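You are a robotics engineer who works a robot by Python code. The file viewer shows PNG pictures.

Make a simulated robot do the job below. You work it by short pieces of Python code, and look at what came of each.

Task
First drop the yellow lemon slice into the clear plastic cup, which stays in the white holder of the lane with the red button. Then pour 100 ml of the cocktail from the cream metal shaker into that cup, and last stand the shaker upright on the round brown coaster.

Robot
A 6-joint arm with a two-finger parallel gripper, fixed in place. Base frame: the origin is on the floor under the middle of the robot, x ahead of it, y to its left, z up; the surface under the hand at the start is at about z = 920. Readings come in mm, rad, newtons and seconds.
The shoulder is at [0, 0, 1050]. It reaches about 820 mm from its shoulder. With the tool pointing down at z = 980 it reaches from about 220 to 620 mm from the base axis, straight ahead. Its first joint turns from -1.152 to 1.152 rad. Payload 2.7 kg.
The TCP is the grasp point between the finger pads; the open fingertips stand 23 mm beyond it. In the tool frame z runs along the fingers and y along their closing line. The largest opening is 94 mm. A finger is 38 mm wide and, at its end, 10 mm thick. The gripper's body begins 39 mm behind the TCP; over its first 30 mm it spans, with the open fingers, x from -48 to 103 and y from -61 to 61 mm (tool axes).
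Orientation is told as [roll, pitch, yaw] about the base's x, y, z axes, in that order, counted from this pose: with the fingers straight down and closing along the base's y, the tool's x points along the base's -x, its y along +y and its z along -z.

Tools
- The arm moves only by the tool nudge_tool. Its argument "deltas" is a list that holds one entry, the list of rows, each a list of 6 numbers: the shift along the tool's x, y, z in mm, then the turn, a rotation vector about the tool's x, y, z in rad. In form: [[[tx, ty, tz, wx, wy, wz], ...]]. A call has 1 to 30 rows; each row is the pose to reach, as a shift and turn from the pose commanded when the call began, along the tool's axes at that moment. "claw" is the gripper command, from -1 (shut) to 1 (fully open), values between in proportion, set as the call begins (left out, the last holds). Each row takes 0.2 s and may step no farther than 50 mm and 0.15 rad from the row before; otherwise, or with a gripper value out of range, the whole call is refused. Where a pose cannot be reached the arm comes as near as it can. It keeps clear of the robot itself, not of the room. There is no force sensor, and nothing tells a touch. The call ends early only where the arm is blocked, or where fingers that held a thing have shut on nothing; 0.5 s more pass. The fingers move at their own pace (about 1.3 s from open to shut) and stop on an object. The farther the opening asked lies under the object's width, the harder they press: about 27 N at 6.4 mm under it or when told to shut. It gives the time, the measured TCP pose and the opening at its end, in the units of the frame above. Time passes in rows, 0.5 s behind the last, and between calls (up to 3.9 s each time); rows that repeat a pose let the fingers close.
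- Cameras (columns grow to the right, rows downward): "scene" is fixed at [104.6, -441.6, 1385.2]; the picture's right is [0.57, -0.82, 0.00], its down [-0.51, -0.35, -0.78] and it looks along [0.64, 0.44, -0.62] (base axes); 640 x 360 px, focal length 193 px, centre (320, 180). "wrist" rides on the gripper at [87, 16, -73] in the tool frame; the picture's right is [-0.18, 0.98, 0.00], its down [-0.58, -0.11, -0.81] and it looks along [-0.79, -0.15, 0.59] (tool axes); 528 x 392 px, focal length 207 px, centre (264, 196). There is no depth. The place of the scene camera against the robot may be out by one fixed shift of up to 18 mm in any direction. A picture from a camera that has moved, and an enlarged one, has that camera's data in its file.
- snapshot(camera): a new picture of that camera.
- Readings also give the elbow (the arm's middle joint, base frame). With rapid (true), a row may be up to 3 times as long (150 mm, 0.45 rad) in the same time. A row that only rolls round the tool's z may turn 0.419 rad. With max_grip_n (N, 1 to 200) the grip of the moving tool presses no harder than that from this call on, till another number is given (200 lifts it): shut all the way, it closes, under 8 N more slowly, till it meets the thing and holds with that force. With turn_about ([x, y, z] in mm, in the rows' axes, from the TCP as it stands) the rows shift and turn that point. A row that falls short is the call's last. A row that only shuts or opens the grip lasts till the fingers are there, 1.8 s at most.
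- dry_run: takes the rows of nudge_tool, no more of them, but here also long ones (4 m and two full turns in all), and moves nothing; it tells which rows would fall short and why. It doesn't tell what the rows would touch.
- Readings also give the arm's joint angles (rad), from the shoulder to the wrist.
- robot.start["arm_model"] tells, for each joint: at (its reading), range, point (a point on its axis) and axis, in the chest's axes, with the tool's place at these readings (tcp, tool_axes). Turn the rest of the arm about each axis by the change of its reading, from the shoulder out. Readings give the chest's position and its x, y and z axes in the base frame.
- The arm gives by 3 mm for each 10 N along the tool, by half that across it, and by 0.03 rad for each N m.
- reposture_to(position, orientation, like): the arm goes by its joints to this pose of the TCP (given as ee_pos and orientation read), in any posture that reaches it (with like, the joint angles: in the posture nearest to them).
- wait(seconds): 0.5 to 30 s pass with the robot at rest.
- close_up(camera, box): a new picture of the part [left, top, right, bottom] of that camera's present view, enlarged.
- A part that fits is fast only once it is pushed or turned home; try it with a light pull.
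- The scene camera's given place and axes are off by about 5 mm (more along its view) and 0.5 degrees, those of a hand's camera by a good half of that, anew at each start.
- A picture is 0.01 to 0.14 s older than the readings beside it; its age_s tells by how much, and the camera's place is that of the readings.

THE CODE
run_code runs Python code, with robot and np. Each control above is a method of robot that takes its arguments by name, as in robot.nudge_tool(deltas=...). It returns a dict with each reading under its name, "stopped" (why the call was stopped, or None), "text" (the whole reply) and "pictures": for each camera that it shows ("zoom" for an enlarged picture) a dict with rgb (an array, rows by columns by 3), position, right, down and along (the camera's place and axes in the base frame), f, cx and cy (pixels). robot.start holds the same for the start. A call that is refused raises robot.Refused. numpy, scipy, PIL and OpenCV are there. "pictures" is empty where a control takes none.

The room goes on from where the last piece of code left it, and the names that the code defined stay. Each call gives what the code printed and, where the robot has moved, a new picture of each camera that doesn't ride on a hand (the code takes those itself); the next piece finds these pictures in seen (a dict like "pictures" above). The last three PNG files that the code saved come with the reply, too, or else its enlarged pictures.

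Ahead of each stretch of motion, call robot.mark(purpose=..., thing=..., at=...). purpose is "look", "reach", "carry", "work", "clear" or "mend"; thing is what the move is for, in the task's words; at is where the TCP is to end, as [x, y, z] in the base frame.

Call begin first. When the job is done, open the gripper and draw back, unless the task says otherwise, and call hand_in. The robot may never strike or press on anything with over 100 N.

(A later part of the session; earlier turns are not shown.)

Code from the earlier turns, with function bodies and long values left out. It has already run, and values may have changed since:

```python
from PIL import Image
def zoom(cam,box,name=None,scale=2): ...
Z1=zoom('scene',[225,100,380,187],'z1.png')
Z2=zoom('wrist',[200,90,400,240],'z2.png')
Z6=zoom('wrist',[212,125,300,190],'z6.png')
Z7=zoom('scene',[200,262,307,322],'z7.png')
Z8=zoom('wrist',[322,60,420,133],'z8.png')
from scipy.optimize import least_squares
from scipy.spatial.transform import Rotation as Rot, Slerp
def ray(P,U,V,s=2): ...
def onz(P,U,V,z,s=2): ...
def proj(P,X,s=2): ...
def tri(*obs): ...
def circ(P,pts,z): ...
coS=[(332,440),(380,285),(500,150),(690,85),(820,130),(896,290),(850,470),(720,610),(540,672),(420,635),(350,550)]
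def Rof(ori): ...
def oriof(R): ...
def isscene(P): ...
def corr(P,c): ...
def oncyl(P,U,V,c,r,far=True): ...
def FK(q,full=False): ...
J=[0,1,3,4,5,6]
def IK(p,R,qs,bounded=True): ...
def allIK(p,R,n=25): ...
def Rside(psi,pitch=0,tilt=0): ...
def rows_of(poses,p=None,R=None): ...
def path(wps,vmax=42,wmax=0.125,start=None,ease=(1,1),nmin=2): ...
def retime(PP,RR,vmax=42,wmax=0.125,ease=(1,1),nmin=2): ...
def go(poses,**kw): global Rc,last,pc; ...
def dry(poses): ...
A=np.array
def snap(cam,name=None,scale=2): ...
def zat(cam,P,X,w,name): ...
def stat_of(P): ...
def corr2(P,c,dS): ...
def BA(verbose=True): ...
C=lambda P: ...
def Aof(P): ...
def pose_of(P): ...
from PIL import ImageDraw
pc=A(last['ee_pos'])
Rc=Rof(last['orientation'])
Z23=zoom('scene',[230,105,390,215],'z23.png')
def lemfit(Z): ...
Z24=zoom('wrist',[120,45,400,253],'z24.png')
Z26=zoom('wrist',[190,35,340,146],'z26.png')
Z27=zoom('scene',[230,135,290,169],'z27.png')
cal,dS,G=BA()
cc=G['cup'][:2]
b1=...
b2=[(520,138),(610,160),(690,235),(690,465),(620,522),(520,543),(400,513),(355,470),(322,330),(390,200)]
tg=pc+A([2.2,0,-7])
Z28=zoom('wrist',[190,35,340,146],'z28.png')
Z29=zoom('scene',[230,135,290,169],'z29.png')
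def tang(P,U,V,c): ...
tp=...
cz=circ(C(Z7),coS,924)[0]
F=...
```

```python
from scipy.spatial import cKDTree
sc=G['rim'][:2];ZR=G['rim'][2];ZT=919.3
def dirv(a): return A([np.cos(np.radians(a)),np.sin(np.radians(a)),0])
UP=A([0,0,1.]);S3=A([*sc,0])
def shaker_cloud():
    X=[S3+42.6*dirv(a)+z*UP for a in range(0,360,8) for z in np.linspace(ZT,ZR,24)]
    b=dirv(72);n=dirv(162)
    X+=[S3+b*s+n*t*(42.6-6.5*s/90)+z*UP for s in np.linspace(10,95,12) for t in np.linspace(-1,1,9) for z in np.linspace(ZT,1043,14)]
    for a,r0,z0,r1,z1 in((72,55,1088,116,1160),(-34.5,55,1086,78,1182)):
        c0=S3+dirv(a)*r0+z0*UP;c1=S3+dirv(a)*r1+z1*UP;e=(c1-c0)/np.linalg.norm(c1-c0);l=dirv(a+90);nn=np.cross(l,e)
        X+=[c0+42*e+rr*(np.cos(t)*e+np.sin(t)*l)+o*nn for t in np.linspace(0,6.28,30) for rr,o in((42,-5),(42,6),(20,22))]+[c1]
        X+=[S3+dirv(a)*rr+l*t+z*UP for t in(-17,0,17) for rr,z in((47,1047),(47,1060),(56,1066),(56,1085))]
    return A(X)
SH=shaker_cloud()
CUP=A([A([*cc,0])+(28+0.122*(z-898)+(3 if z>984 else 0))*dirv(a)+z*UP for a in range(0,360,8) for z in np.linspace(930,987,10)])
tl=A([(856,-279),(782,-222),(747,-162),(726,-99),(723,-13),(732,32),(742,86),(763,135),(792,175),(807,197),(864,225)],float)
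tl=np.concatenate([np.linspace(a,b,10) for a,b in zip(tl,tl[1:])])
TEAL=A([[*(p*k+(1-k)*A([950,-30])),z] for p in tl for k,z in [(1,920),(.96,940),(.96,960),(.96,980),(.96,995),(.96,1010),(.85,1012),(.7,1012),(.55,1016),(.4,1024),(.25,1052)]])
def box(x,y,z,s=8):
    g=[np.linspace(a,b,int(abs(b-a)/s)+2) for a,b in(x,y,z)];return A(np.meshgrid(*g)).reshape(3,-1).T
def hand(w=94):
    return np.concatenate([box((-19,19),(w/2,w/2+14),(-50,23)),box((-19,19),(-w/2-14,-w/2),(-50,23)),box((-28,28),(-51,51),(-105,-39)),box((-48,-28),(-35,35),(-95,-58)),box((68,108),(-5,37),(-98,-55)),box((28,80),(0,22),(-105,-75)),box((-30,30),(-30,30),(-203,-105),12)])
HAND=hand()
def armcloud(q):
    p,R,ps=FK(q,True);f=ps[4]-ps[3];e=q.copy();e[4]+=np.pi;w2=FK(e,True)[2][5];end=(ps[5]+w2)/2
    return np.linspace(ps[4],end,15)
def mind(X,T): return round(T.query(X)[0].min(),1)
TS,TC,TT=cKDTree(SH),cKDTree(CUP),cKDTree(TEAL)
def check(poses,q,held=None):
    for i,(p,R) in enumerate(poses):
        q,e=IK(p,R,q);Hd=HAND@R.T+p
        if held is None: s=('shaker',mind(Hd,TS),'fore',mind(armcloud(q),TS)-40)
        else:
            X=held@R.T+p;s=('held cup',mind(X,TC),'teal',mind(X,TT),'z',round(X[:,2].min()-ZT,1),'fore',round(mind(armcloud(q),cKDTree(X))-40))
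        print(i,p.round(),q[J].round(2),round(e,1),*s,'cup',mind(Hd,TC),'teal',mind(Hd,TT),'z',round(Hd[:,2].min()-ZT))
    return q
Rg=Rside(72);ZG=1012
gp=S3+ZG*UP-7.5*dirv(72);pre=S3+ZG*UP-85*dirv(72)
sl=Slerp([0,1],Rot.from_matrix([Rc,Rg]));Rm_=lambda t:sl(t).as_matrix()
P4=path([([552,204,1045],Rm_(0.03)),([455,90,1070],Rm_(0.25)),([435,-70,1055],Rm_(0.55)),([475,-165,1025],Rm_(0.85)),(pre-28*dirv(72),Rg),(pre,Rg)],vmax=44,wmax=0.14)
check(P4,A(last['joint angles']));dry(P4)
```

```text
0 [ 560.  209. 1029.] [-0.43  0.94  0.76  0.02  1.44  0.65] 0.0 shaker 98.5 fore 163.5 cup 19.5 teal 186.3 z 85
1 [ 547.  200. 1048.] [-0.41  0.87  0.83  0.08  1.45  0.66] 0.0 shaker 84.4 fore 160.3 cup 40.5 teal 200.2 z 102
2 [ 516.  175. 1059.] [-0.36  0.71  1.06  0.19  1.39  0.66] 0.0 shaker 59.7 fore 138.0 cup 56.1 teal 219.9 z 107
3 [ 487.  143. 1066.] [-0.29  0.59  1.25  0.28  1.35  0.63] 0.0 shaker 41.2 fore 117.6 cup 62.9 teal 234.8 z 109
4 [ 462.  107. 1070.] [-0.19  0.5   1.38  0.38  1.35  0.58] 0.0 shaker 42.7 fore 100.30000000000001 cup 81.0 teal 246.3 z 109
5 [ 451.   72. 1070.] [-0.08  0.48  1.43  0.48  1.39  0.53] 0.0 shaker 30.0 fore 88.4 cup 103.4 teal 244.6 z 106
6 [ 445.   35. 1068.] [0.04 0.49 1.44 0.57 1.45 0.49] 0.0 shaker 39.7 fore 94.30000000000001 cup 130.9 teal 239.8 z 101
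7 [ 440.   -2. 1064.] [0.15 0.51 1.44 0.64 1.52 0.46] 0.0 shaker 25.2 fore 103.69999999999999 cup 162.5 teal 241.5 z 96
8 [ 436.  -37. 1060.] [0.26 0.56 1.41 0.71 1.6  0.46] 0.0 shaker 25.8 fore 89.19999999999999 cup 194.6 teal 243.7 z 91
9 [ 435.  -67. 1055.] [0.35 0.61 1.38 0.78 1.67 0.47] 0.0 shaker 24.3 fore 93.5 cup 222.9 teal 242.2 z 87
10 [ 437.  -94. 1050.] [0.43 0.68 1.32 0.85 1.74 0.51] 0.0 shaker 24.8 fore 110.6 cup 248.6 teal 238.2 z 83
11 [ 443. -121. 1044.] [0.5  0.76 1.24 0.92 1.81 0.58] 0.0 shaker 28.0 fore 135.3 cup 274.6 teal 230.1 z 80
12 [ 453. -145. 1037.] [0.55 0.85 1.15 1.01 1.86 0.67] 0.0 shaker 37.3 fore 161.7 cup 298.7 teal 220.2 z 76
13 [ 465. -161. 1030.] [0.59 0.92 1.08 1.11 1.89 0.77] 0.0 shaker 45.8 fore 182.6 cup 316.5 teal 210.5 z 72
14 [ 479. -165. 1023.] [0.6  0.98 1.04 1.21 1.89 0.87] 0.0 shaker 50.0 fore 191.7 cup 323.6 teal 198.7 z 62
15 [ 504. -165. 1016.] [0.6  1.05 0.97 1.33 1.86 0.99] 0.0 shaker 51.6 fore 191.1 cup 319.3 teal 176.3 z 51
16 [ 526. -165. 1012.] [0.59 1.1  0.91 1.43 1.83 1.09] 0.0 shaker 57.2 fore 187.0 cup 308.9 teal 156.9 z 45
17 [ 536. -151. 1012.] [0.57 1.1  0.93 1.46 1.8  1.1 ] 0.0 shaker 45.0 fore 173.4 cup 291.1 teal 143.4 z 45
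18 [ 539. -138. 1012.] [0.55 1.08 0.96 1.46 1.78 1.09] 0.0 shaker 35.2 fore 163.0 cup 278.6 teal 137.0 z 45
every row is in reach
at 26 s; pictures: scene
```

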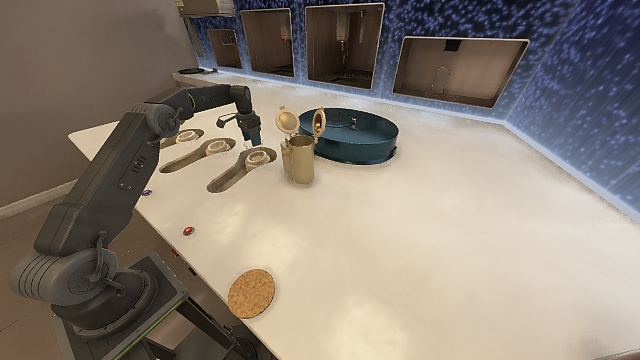

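```python
def pose_from(q1,q2,q3,R,qs):
    def f(x):
        q=A([q1,q2,0,q3,*x]);return Rot.from_matrix(FK(q)[1]@R.T).as_rotvec()
    x=least_squares(lambda x:np.r_[f(x),1e-2*(x-A(qs)[4:])],A(qs)[4:]).x
    q=A([q1,q2,0,q3,*x]);return FK(q)[0],q
L=[P4[4],P4[9],P4[14],P4[-1],(gp,Rg),(gp+60*UP,Rg),(A([650,160,1060.]),Rside(60,0,30)),(A([640,165,1035.]),Rside(60,0,84)),(A([650,150,1110.]),Rside(60))]
q=A([0.43,1.04,0,1.07,1.52,1.65,1.03])
for p,R in L[4:]: q,e=IK(p,R,q);print(q,round(e,1))
for q1,q2,phi,psi in [(0.05,0.8,0.12,40),(0.08,0.75,0.03,20),(0.11,0.7,0,0),(0.13,0.66,0,-15),(0.16,0.6,0.04,-35),(0.22,0.45,0.25,-70),(0.28,0.3,0.65,-105),(0.31,0.35,1.05,-125)]:
    R=Rside(psi);p,q=pose_from(q1,q2,1.571+phi-q2,R,q);print(p.round(),q);L.append((p,R))
R=Rside(-125);L.append((A([174.4,-221,1017])-20*R[:,2],R));print(IK(*L[-1],q))
r=robot.dry_run(deltas=[rows_of(L)]);print(r['text'],r.keys())
```

```text
[0.417 1.039 0.    1.049 1.52  1.66  1.051] 0.0
[0.418 0.929 0.    1.054 1.529 1.666 1.156] 0.0
[0.    0.968 0.    1.023 1.802 1.097 0.571] 0.0
[-0.005  0.982  0.     1.086  1.843  1.111 -0.457] 0.0
[0.013 0.89  0.    1.001 1.745 1.089 1.208] 0.0
[ 696.   89. 1194.] [0.05  0.8   0.    0.891 1.699 0.756 1.395]
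[ 718.   17. 1235.] [0.08  0.75  0.    0.851 1.637 0.43  1.498]
[ 716.  -60. 1256.] [0.11  0.7   0.    0.871 1.575 0.11  1.567]
[ 700. -114. 1265.] [ 0.13   0.66   0.     0.911  1.569 -0.132  1.573]
[ 656. -186. 1265.] [ 0.16   0.6    0.     1.011  1.488 -0.453  1.663]
[ 516. -272. 1227.] [ 0.22   0.45   0.     1.371  1.414 -1.021  1.866]
[ 305. -267. 1137.] [ 0.28   0.3    0.     1.921  1.56  -1.556  2.221]
[ 171. -214. 1054.] [ 0.31   0.35   0.     2.271  1.834 -1.719  2.641]
(array([ 0.272,  0.501,  0.   ,  2.224,  1.883, -1.706,  2.747]), np.float64(3.877329492888287e-12))
would fall short: row 13, 14, 15, 16, 17, 18 (row 13: the arm is stretched; short by 50.0 mm and 5.253 rad; another posture of the arm reaches the last pose) dict_keys(['stopped', 'text', 'would fall short', 'pictures'])
at 26 s; pictures: scene
```

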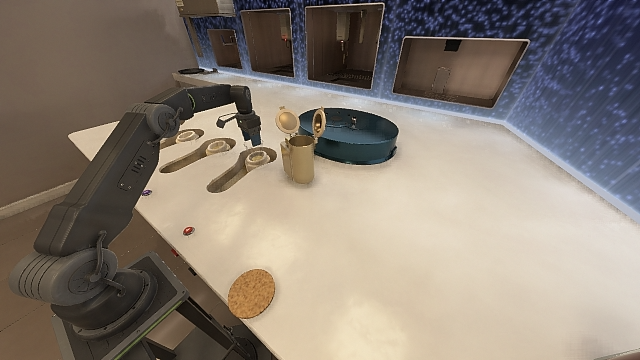

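```python
def unwrap(rows):
    rows=A(rows);prev=np.zeros(3)
    for r in rows:
        v=r[3:];n=np.linalg.norm(v)
        if n>1e-6:
            v2=v*(1-2*np.pi/n)
            if np.linalg.norm(v2-prev)<np.linalg.norm(v-prev): r[3:]=v2
        prev=r[3:].copy()
    return rows.tolist()
print(robot.dry_run(deltas=[unwrap(rows_of(L))])['text'])
```

```text
every row is in reach
at 26 s; pictures: scene
```

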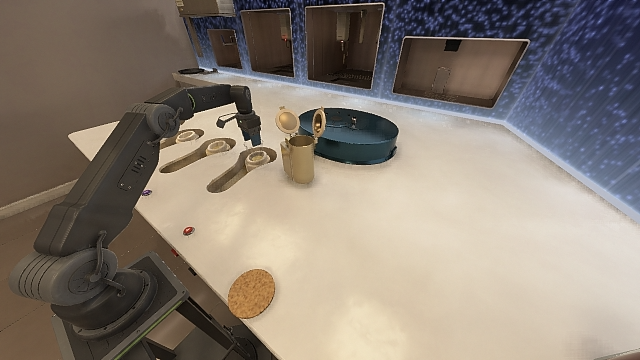

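```python
P4=path([([552,204,1045],Rm_(0.03)),([445,95,1065],Rm_(0.25)),([422,-70,1050],Rm_(0.55)),([470,-168,1025],Rm_(0.85)),(pre-28*dirv(72),Rg),(pre,Rg)],vmax=44,wmax=0.135)
robot.mark(purpose='reach',thing='cream metal shaker',at=list(map(float,gp)))
r=go(P4,claw=1)
W8=snap('wrist','w8.png')
Z30=zoom('scene',[235,100,395,205],'z30.png')
```

```text
20 rows t 30.0 pos [538.5, -137.4, 1011.7] err [-0.036  0.983 -0.3  ] [0.003 0.004 0.003] w 93.7 q [0.546, 1.079, 0.0, 0.97, 1.464, 1.777, 1.086]
z30.png {'f': 661.8, 'cx': 337.1, 'cy': 274.3} (360, 640, 3)
at 30 s; pictures: scene, w8.png, z30.png
```

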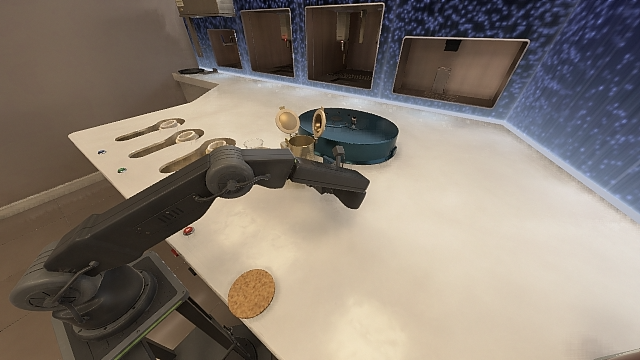

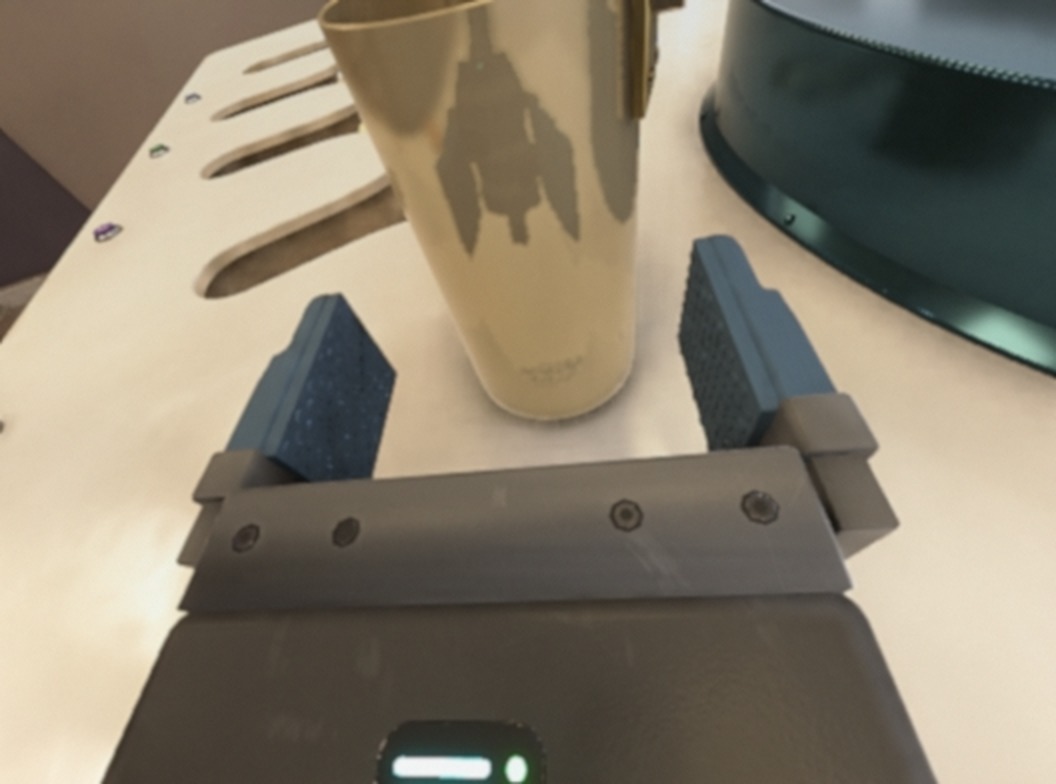

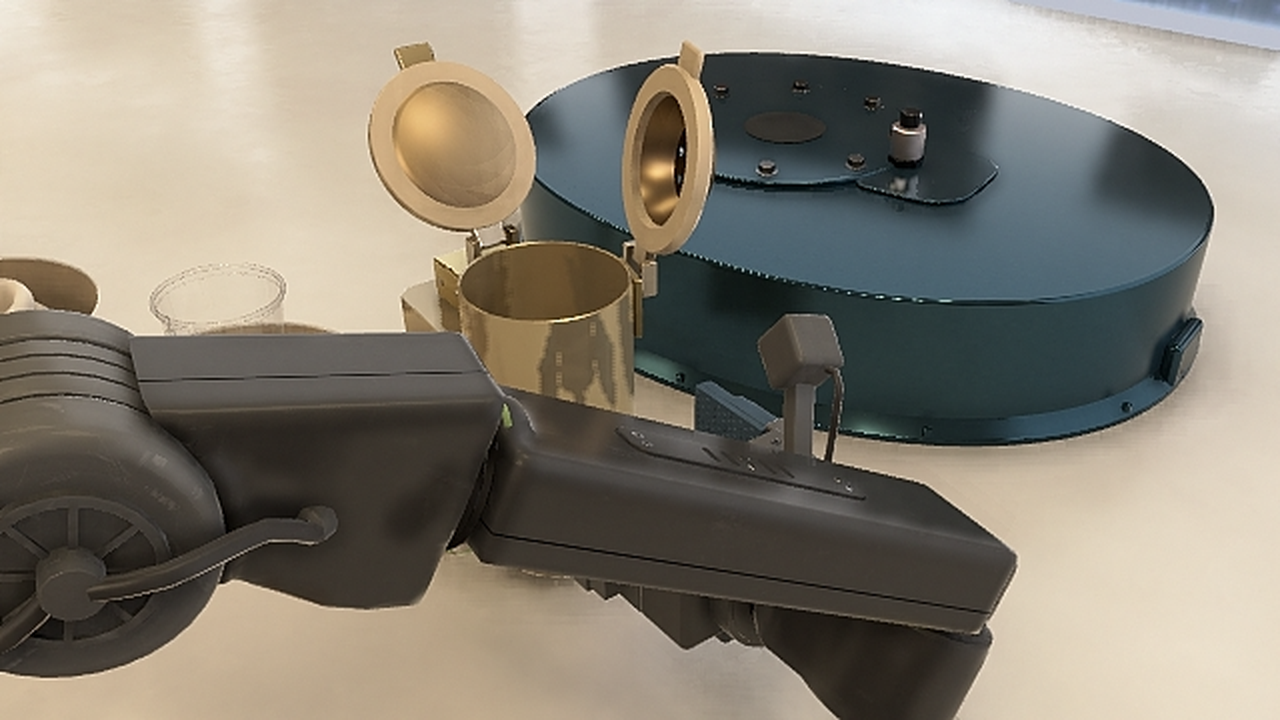

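```python
pm,Rm=pose_of(W8);Q=C(W8)
sil=[(345,78),(400,200),(440,290),(470,358),(638,150),(636,250),(634,340)]
def tr(P,U,V,c):
    o,d=ray(P,U,V);t=-(d[:2]@(o[:2]-c))/(d[:2]@d[:2]);return np.linalg.norm((o+t*d)[:2]-c)
f=least_squares(lambda c:[tr(Q,u,v,c)-42.7 for u,v in sil],sc);print(f.x,f.fun,Rm.T@(A([*f.x,pm[2]])-pm))
print(circ(Q,[(485,388),(510,412),(545,420),(590,412),(620,390),(633,360)],920))
print('plate',Rm.T@(oncyl(Q,632,118,f.x,47,False)-pm))
print('tabs',proj(C(Z30),[G['tab1a'],G['tab2a'],G['sm']]))
im=Image.open('w8.png');d=ImageDraw.Draw(im)
for z in (920,1012,ZR):
    d.line([tuple(x) for x in proj(Q,[S3+42.7*dirv(a)+z*UP for a in range(0,361,5)])],fill='red')
im.save('w8o.png')
```

```text
[565.635 -58.766] [ 0.001 -0.12  -0.038  0.154 -0.249  0.001  0.246] [-0.174  0.777 84.199]
(array([566.724, -56.01 ,  43.295]), np.float64(0.3294954064609854))
plate [36.294 36.992 54.502]
tabs [[394.804  49.109]
 [684.023  39.571]
 [434.723 258.67 ]]
at 30 s; pictures: w8o.png
```

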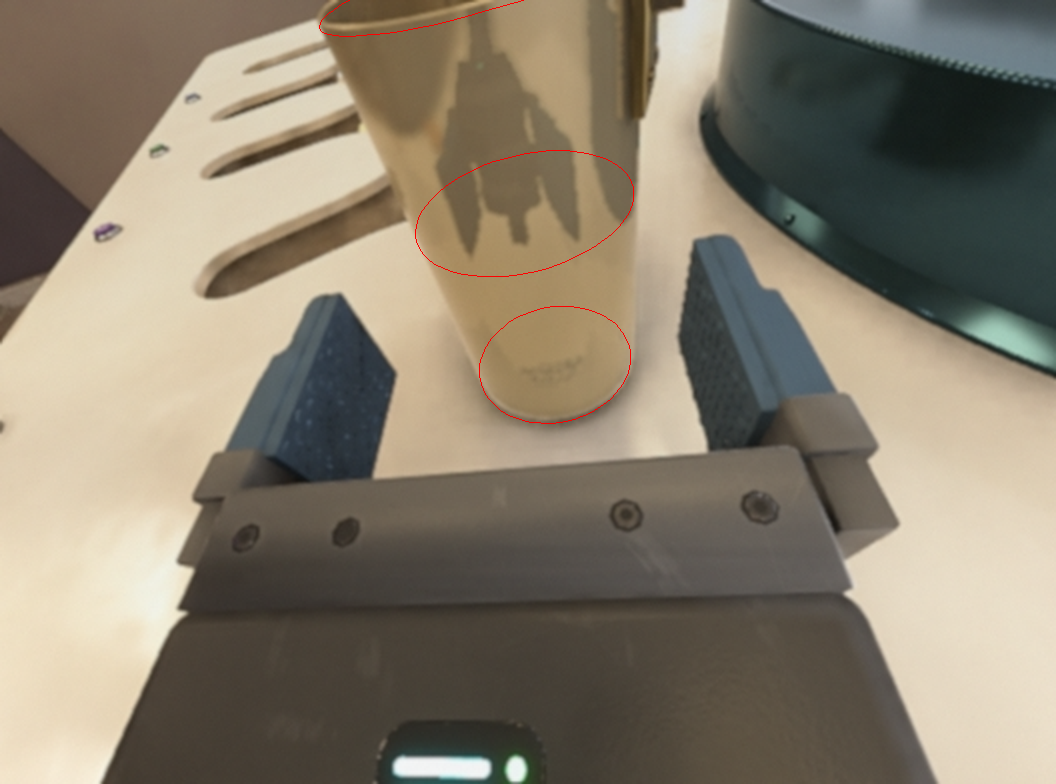

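```python
gp=pc+Rc@A([0,0.8,77])
P5=path([(gp,Rg)],vmax=24)
check(P5[-2:],A(last['joint angles']))
cam=box((68,108),(-5,37),(-98,-55),4);print('camera clearance',mind(cam@Rg.T+gp,TS))
robot.mark(purpose='reach',thing='cream metal shaker',at=list(map(float,gp)))
if mind(cam@Rg.T+gp,TS)>5:
    r=go(P5)
    W9=snap('wrist','w9.png')
    Z31=zoom('scene',[255,98,362,158],'z31.png')
```

```text
0 [ 561.  -71. 1012.] [0.43 1.04 1.04 1.51 1.67 1.06] 0.0 shaker 3.7 fore 99.30000000000001 cup 207.8 teal 107.7 z 45
1 [ 563.  -65. 1012.] [0.42 1.04 1.04 1.52 1.66 1.05] 0.0 shaker 3.8 fore 93.80000000000001 cup 201.9 teal 105.5 z 45
camera clearance 9.3
6 rows t 31.7 pos [562.5, -63.7, 1010.8] err [-0.591  1.699 -1.2  ] [0.002 0.003 0.001] w 93.7 q [0.417, 1.04, 0.0, 1.049, 1.52, 1.66, 1.054]
z31.png {'f': 1154.6, 'cx': 388.8, 'cy': 491.0} (360, 640, 3)
at 32 s; pictures: scene, w9.png, z31.png
```

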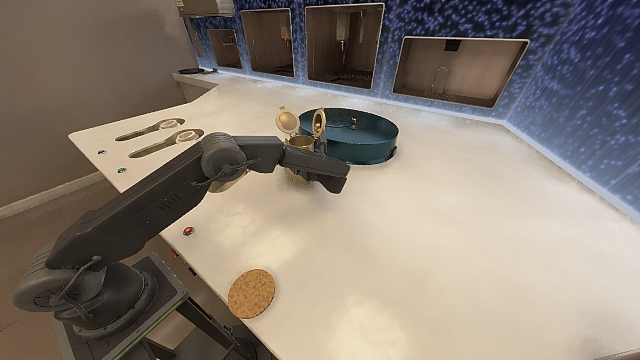

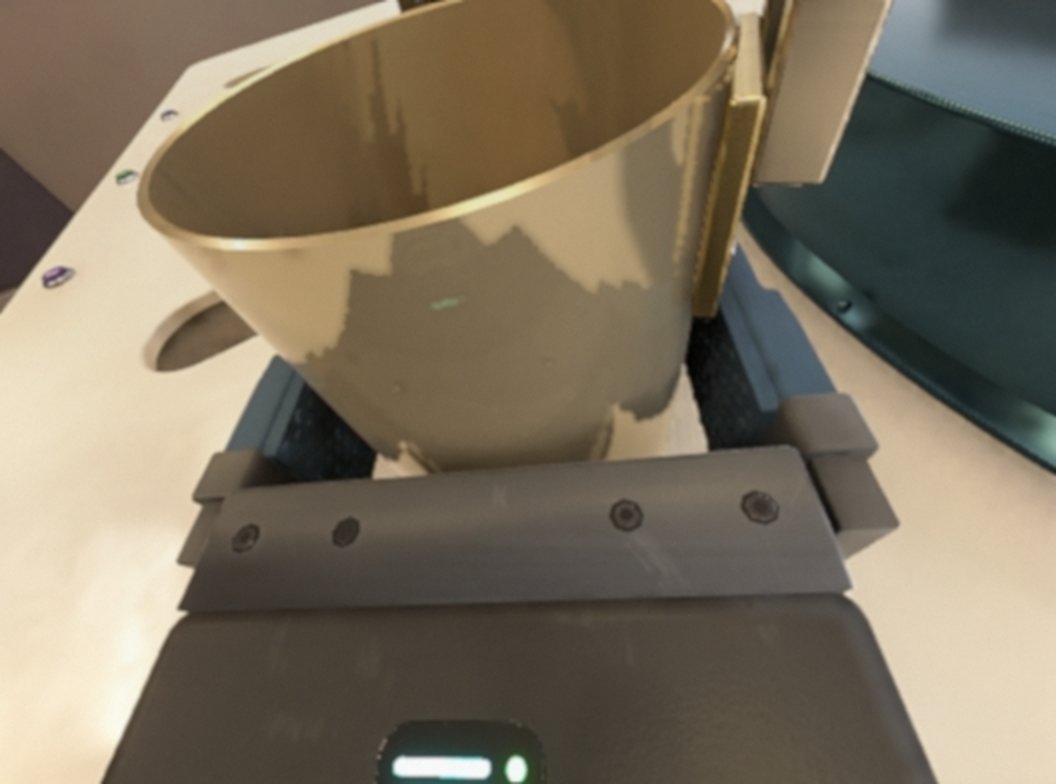

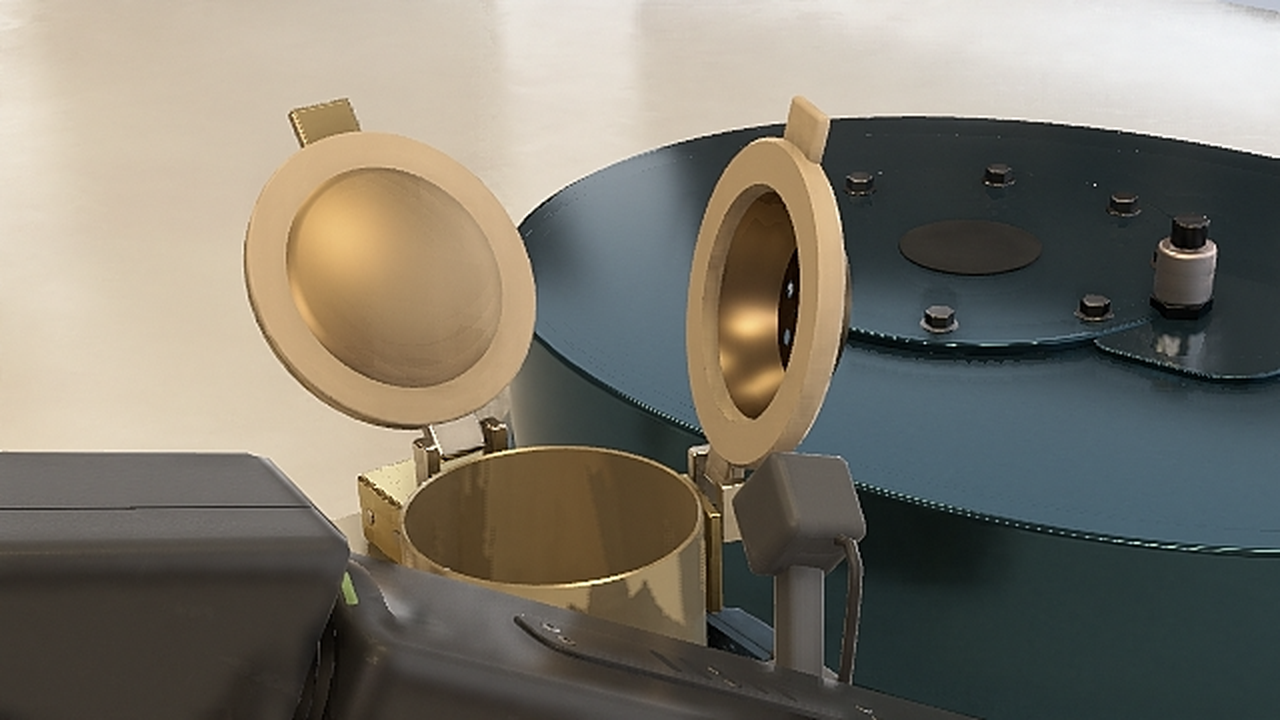

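```python
r=go([(pc,Rc)],claw=-1,max_grip_n=200)
W10=snap('wrist','w10.png');pg,RG=pose_of(W10);pg_read=A(r['ee_pos']);RG_read=Rof(r['orientation'])
robot.mark(purpose='carry',thing='cream metal shaker',at=[645,160,1050])
r=go(path([(pc+A([0,0,30]),Rc)],vmax=16))
W11=snap('wrist','w11.png')
Z32=zoom('scene',[255,88,362,148],'z32.png')
```

```text
1 rows t 32.9 pos [562.3, -63.5, 1010.7] err [-0.791  1.899 -1.3  ] [ 0.003  0.005 -0.002] w 85.8 q [0.415, 1.04, 0.0, 1.051, 1.52, 1.66, 1.052]
5 rows t 34.2 pos [562.8, -64.0, 1041.5] err [-0.291  1.399 -0.5  ] [-0.002  0.004 -0.001] w 85.8 q [0.417, 0.981, 0.0, 1.061, 1.52, 1.66, 1.103]
z32.png {'f': 1154.6, 'cx': 388.8, 'cy': 550.8} (360, 640, 3)
at 34 s; pictures: scene, w10.png, w11.png, z32.png
```

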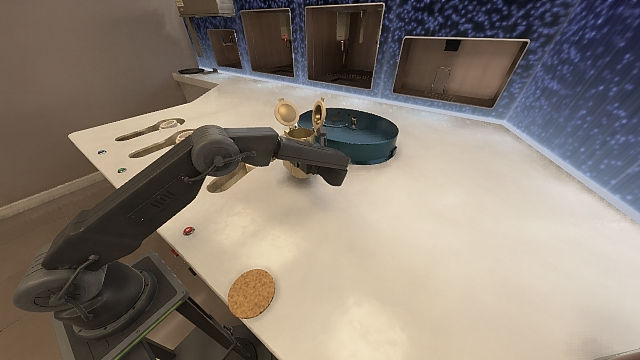

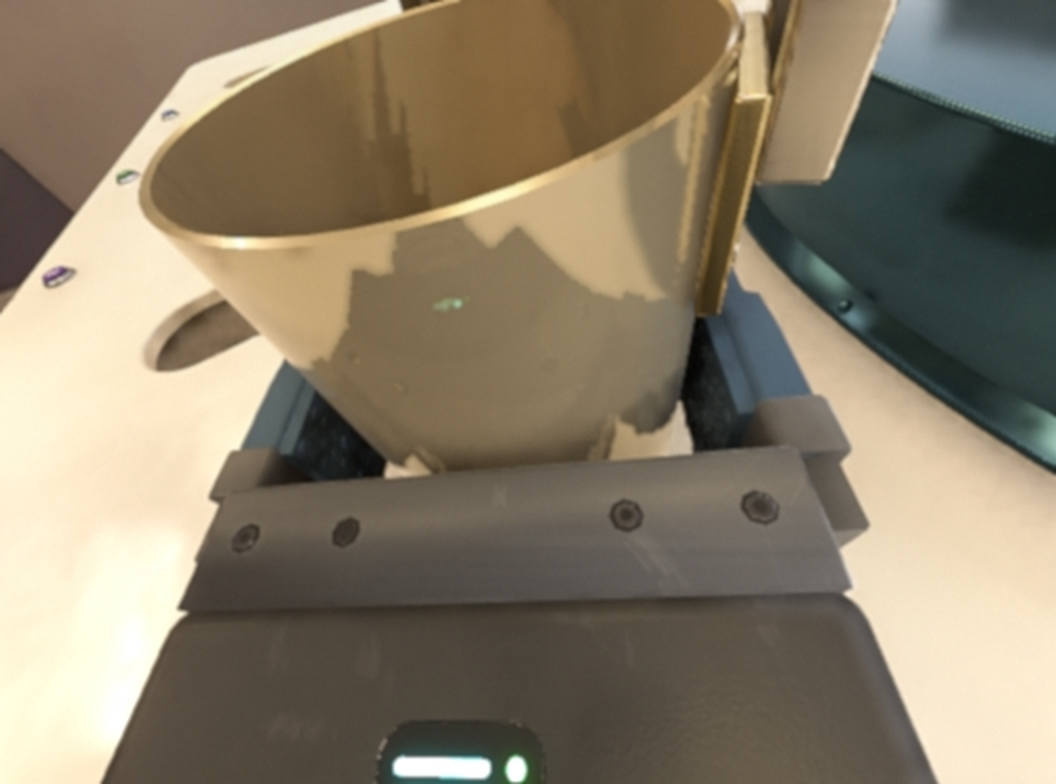

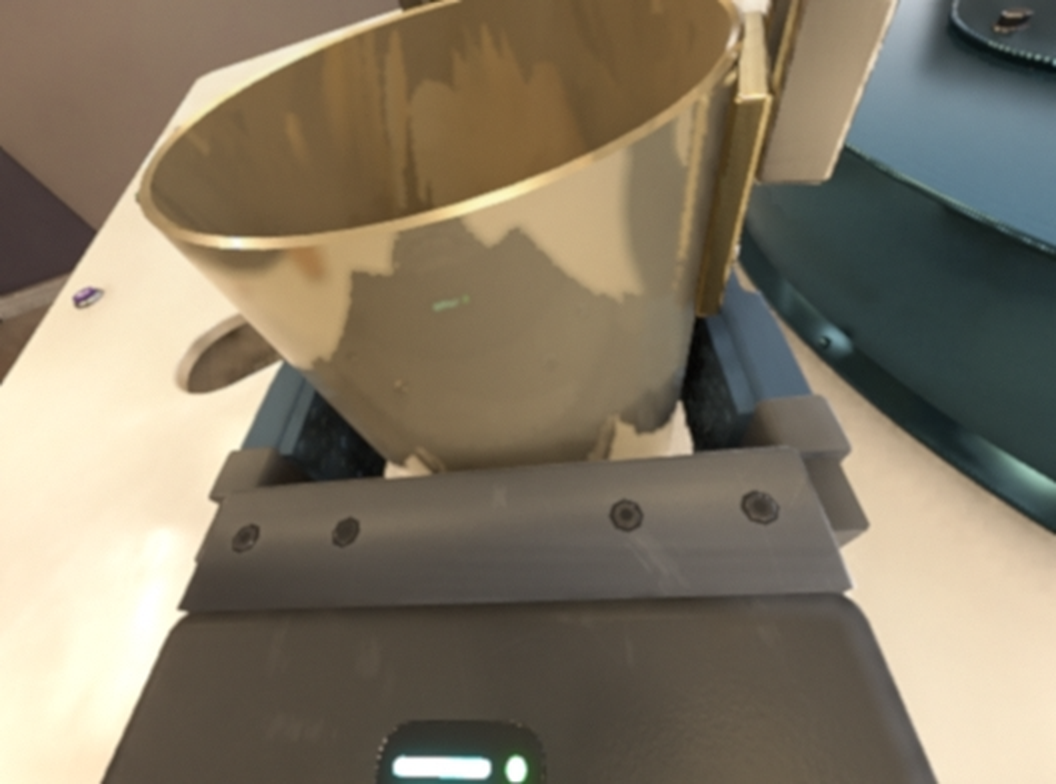

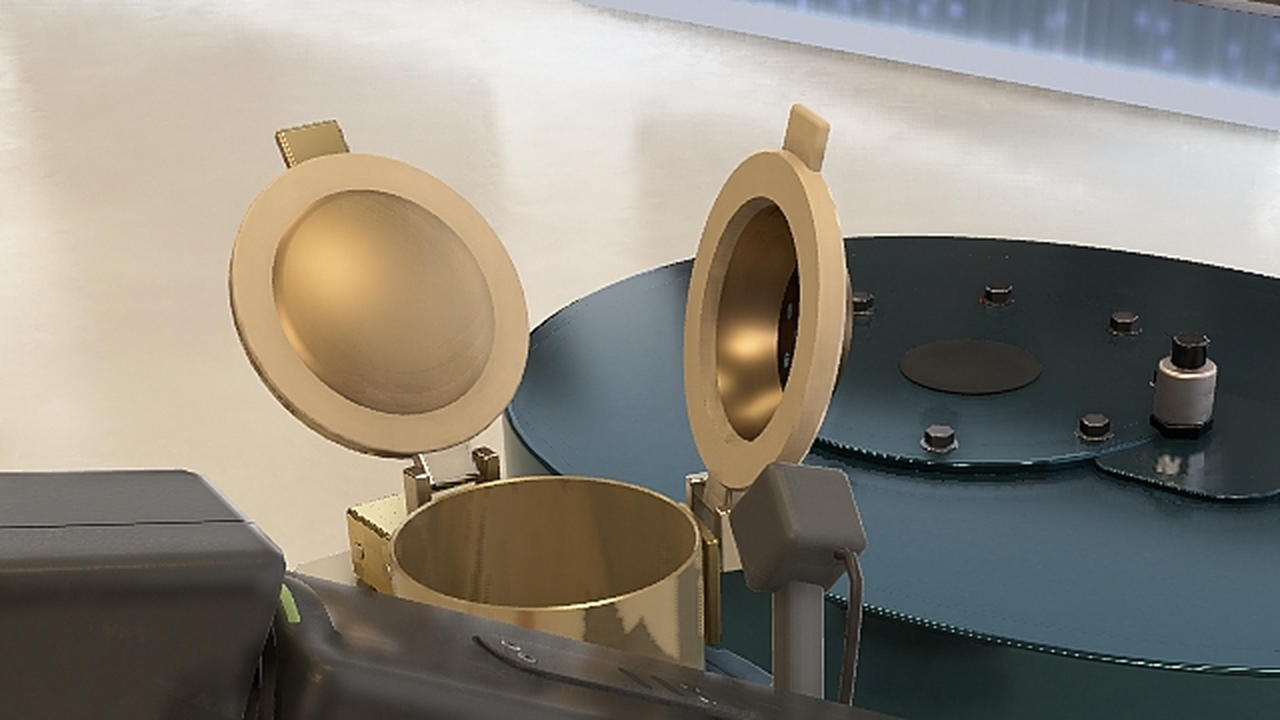

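```python
def totool(P):
    p,R=pose_of(P);Q=dict(corr(P,cal));Q['position']=R.T@(Q['position']-p)
    for k in('right','down','along'):Q[k]=R.T@Q[k]
    return Q
rim11=[(145,195),(170,231),(240,243),(340,235),(440,213),(540,181),(640,131),(710,76),(735,25),(400,19),(300,58),(220,104),(165,150)]
def rimfit(P,pp):
    Q=totool(P)
    def f(x):
        o=[]
        for u,v in pp:
            a,d=ray(Q,u,v);X=a+d*(x[0]-a[0])/d[0];o.append(np.linalg.norm(X[1:]-x[1:3])-42.2)
        return o
    r=least_squares(f,[65,0,7]);return r.x,np.abs(r.fun).max()
print(rimfit(W11,rim11), RG_read.T@(S3+ZR*UP-pg_read))
def Vkeep(th,R=41.4,H=154.5):
    s=np.linspace(0,2*R,2000);w=2*np.sqrt(np.maximum(R*R-(s-R)**2,0));return np.trapezoid(w*np.clip(H-s*np.tan(np.radians(th)),0,None),s)/1000
print([(t,round(Vkeep(t))) for t in range(68,88)])
HELD=(SH-pg_read)@RG_read
LIP=A([65.5,-42.2,6.5]);PSI=61;U=dirv(PSI+90);C3=A([*cc,0])
def pour_pose(th,back=17,hz=1004):
    R=Rside(PSI,0,th);return C3-back*U+hz*UP-R@LIP-A([-0.5,1.2,-0.5]),R
P6=path([([590,0,1075],Rside(69,0,3)),([630,110,1085],Rside(63,0,20)),pour_pose(48,28,1052),pour_pose(68,18,1012)],vmax=30,wmax=0.1)
q=check(P6+[pour_pose(74),pour_pose(84)],A(last['joint angles']),HELD);dry(P6)
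```

```text
(array([66.952, -0.617,  7.038]), np.float64(0.8876741444503153)) [65.795  0.157  6.541]
[(68, 301), (69, 283), (70, 264), (71, 246), (72, 228), (73, 211), (74, 193), (75, 177), (76, 160), (77, 144), (78, 128), (79, 113), (80, 99), (81, 85), (82, 71), (83, 59), (84, 47), (85, 36), (86, 26), (87, 17)]
0 [ 566.  -58. 1047.] [0.4  0.97 1.06 1.53 1.65 1.1 ] 0.0 held cup 122.2 teal 102.1 z 35.8 fore 94 cup 197.8 teal 103.6 z 80
1 [ 573.  -43. 1057.] [0.38 0.95 1.07 1.55 1.61 1.1 ] 0.0 held cup 107.7 teal 99.2 z 45.3 fore 95 cup 183.8 teal 99.3 z 89
2 [ 582.  -19. 1069.] [0.33 0.92 1.08 1.58 1.55 1.1 ] 0.0 held cup 86.1 teal 90.4 z 57.0 fore 96 cup 162.6 teal 94.2 z 101
3 [ 593.    7. 1076.] [0.28 0.9  1.09 1.61 1.49 1.07] 0.0 held cup 66.2 teal 80.5 z 62.4 fore 97 cup 139.1 teal 91.4 z 106
4 [ 602.   34. 1080.] [0.23 0.89 1.1  1.63 1.42 1.01] 0.0 held cup 52.6 teal 69.4 z 63.7 fore 98 cup 114.8 teal 91.8 z 108
5 [ 612.   61. 1082.] [0.18 0.89 1.1  1.66 1.36 0.95] 0.0 held cup 46.9 teal 62.6 z 64.7 fore 98 cup 92.9 teal 92.7 z 109
6 [ 621.   88. 1084.] [0.13 0.89 1.09 1.69 1.29 0.88] 0.0 held cup 49.6 teal 56.3 z 65.4 fore 98 cup 75.1 teal 94.1 z 109
7 [ 630.  111. 1085.] [0.09 0.89 1.08 1.73 1.22 0.79] 0.0 held cup 54.4 teal 49.1 z 65.3 fore 99 cup 63.7 teal 96.7 z 109
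8 [ 637.  124. 1081.] [0.07 0.92 1.05 1.74 1.19 0.69] 0.0 held cup 58.1 teal 41.4 z 60.9 fore 100 cup 54.2 teal 95.9 z 103
9 [ 644.  135. 1071.] [0.05 0.95 1.02 1.75 1.17 0.59] 0.0 held cup 58.0 teal 33.9 z 52.2 fore 100 cup 42.7 teal 88.5 z 93
10 [ 649.  144. 1060.] [0.03 0.98 0.99 1.76 1.15 0.48] 0.0 held cup 53.9 teal 27.0 z 42.0 fore 101 cup 34.0 teal 81.0 z 81
11 [ 653.  151. 1048.] [0.02 1.01 0.98 1.78 1.13 0.37] 0.0 held cup 47.1 teal 22.0 z 33.2 fore 101 cup 28.2 teal 75.6 z 70
12 [ 655.  155. 1040.] [0.01 1.03 0.97 1.79 1.12 0.26] 0.0 held cup 40.6 teal 18.6 z 28.6 fore 102 cup 21.9 teal 73.6 z 63
13 [ 654.  157. 1036.] [0.01 1.03 0.98 1.8  1.12 0.15] 0.0 held cup 34.6 teal 18.1 z 28.1 fore 102 cup 15.7 teal 74.5 z 56
14 [ 653.  159. 1032.] [0.   1.04 0.99 1.81 1.12 0.04] 0.0 held cup 27.4 teal 20.8 z 29.0 fore 102 cup 12.7 teal 77.2 z 50
15 [ 650.  160. 1029.] [ 0.    1.03  1.01  1.81  1.13 -0.06] 0.0 held cup 21.1 teal 25.2 z 31.2 fore 102 cup 13.9 teal 81.2 z 46
16 [ 647.  160. 1028.] [ 0.    1.03  1.02  1.82  1.13 -0.12] 0.0 held cup 17.4 teal 28.7 z 33.5 fore 102 cup 15.6 teal 84.8 z 45
17 [ 646.  160. 1027.] [ 0.    1.02  1.03  1.82  1.13 -0.16] 0.0 held cup 15.7 teal 30.6 z 34.9 fore 102 cup 16.5 teal 86.9 z 44
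18 [ 643.  162. 1027.] [ 0.    1.01  1.05  1.83  1.13 -0.27] 0.0 held cup 10.6 teal 36.0 z 42.5 fore 102 cup 19.1 teal 92.3 z 44
19 [ 639.  164. 1040.] [-0.    0.98  1.08  1.83  1.13 -0.44] 0.0 held cup 15.2 teal 43.5 z 69.4 fore 101 cup 21.5 teal 99.9 z 58
every row is in reach
at 34 s; pictures: scene
```

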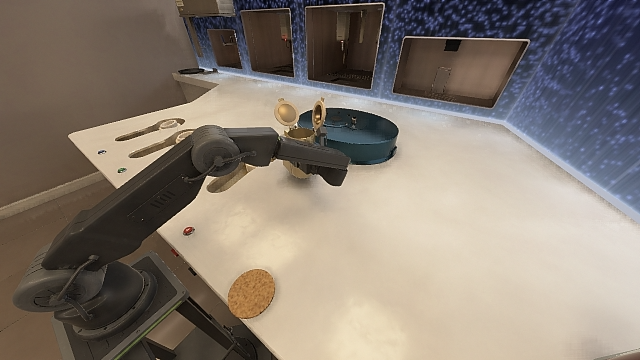

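```python
LIP=A([66.3,-42.3,6.8])
P6=path([([588,0,1078],Rside(69,0,3)),([622,108,1092],Rside(63,0,20)),pour_pose(48,20,1058),pour_pose(66,17,1016)],vmax=30,wmax=0.085)
robot.mark(purpose='carry',thing='cream metal shaker',at=list(map(float,P6[-1][0])))
r=go(P6)
W12=snap('wrist','w12.png')
Z33=zoom('scene',[215,95,365,180],'z33.png')
Z34=zoom('scene',[230,135,290,169],'z34.png')
```

```text
19 rows t 38.5 pos [645.4, 161.2, 1026.1] err [-0.479  1.259 -2.076] [0.005 0.007 0.001] w 85.8 q [0.003, 1.021, 0.0, 1.035, 1.822, 1.131, -0.117]
z33.png {'f': 817.5, 'cx': 447.1, 'cy': 360.0} (360, 640, 3)
z34.png {'f': 2043.8, 'cx': 955.3, 'cy': 476.5} (360, 640, 3)
at 38 s; pictures: scene, w12.png, z33.png, z34.png
```

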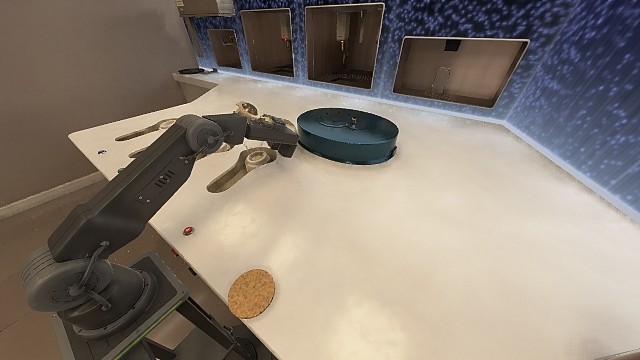

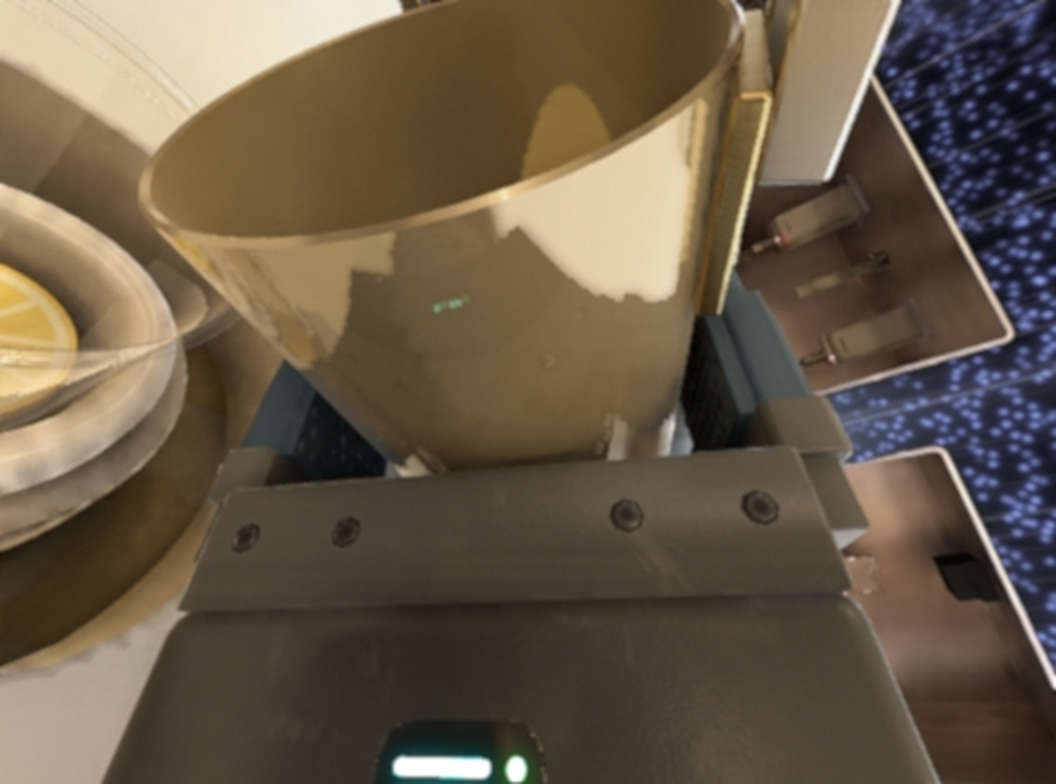

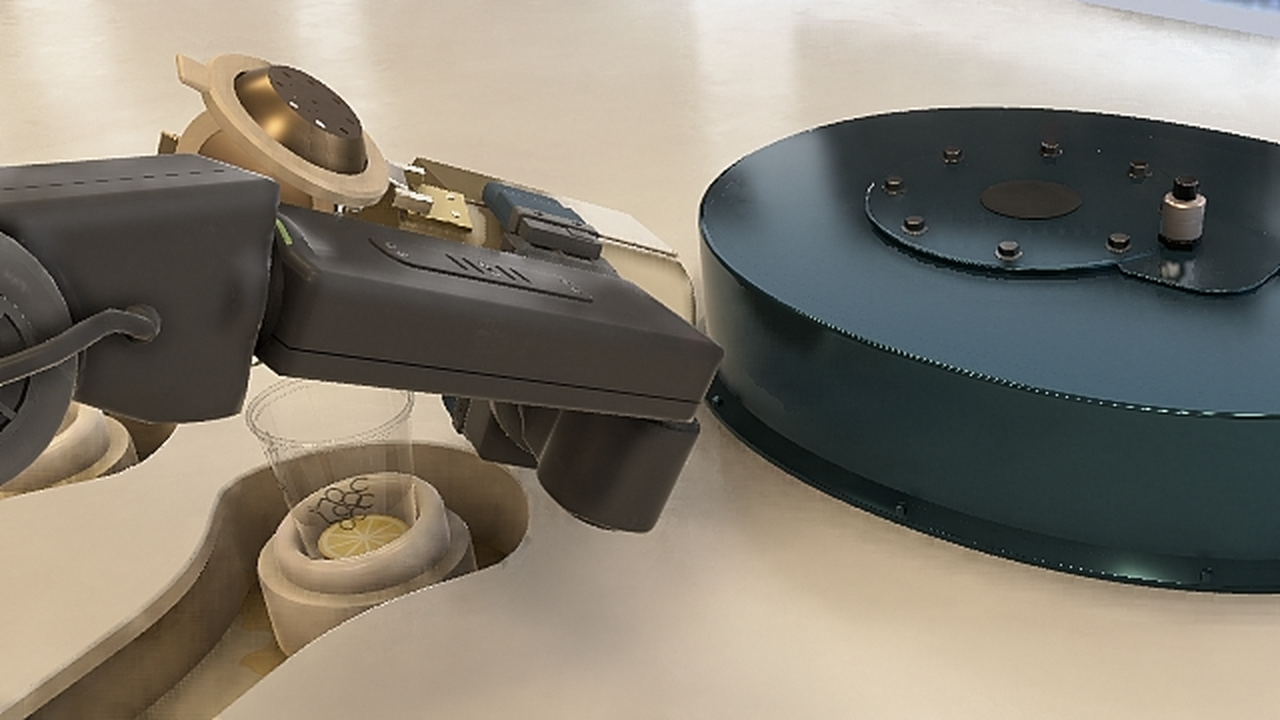

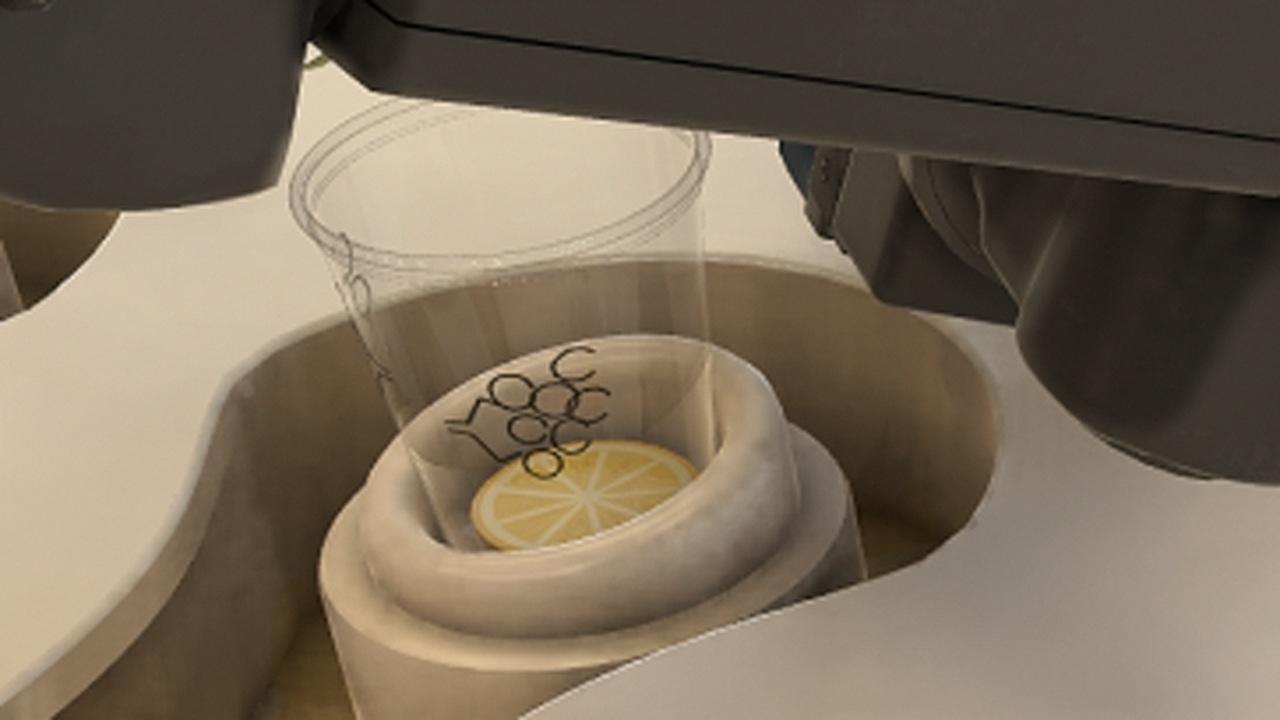

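```python
def tilt_read(r):
    R=Rof(r['orientation']);return np.degrees(np.arccos(R[2,0])),A(r['ee_pos'])+R@LIP
print(tilt_read(last))
Z35=zoom('wrist',[0,60,200,208])
ths=[67,68.5,70,71.5,72.8,73.9,74.8,75.5,76.1,76.6,77]
P7=[pour_pose(t,17,np.interp(t,[66,74],[1016,1008])) for t in ths]
robot.mark(purpose='work',thing='cocktail from the shaker into the clear plastic cup',at=list(map(float,pour_pose(82,17,1008)[0])))
r=go(P7);print(tilt_read(r))
def look():
    a=zoom('scene',[230,135,290,169],'a.png');b=zoom('wrist',[0,40,260,233],'b.png');return a,b
La,Lb=look()
```

```text
(np.float64(65.53470214791385), array([ 580.572,  204.866, 1015.063]))
None {'f': 547.4, 'cx': 697.0, 'cy': 359.7} (392, 528, 3)
11 rows t 40.8 pos [641.9, 163.3, 1034.1] err [-0.78   1.586 -0.702] [ 0.     0.004 -0.   ] w 85.8 q [-0.002, 0.998, 0.0, 1.054, 1.822, 1.126, -0.307]
(np.float64(76.76467493247797), array([ 580.276,  205.219, 1008.091]))
a.png {'f': 2043.8, 'cx': 955.3, 'cy': 476.5} (360, 640, 3)
b.png {'f': 421.1, 'cx': 536.1, 'cy': 316.8} (392, 528, 3)
at 43 s; pictures: scene, a.png, b.png
```

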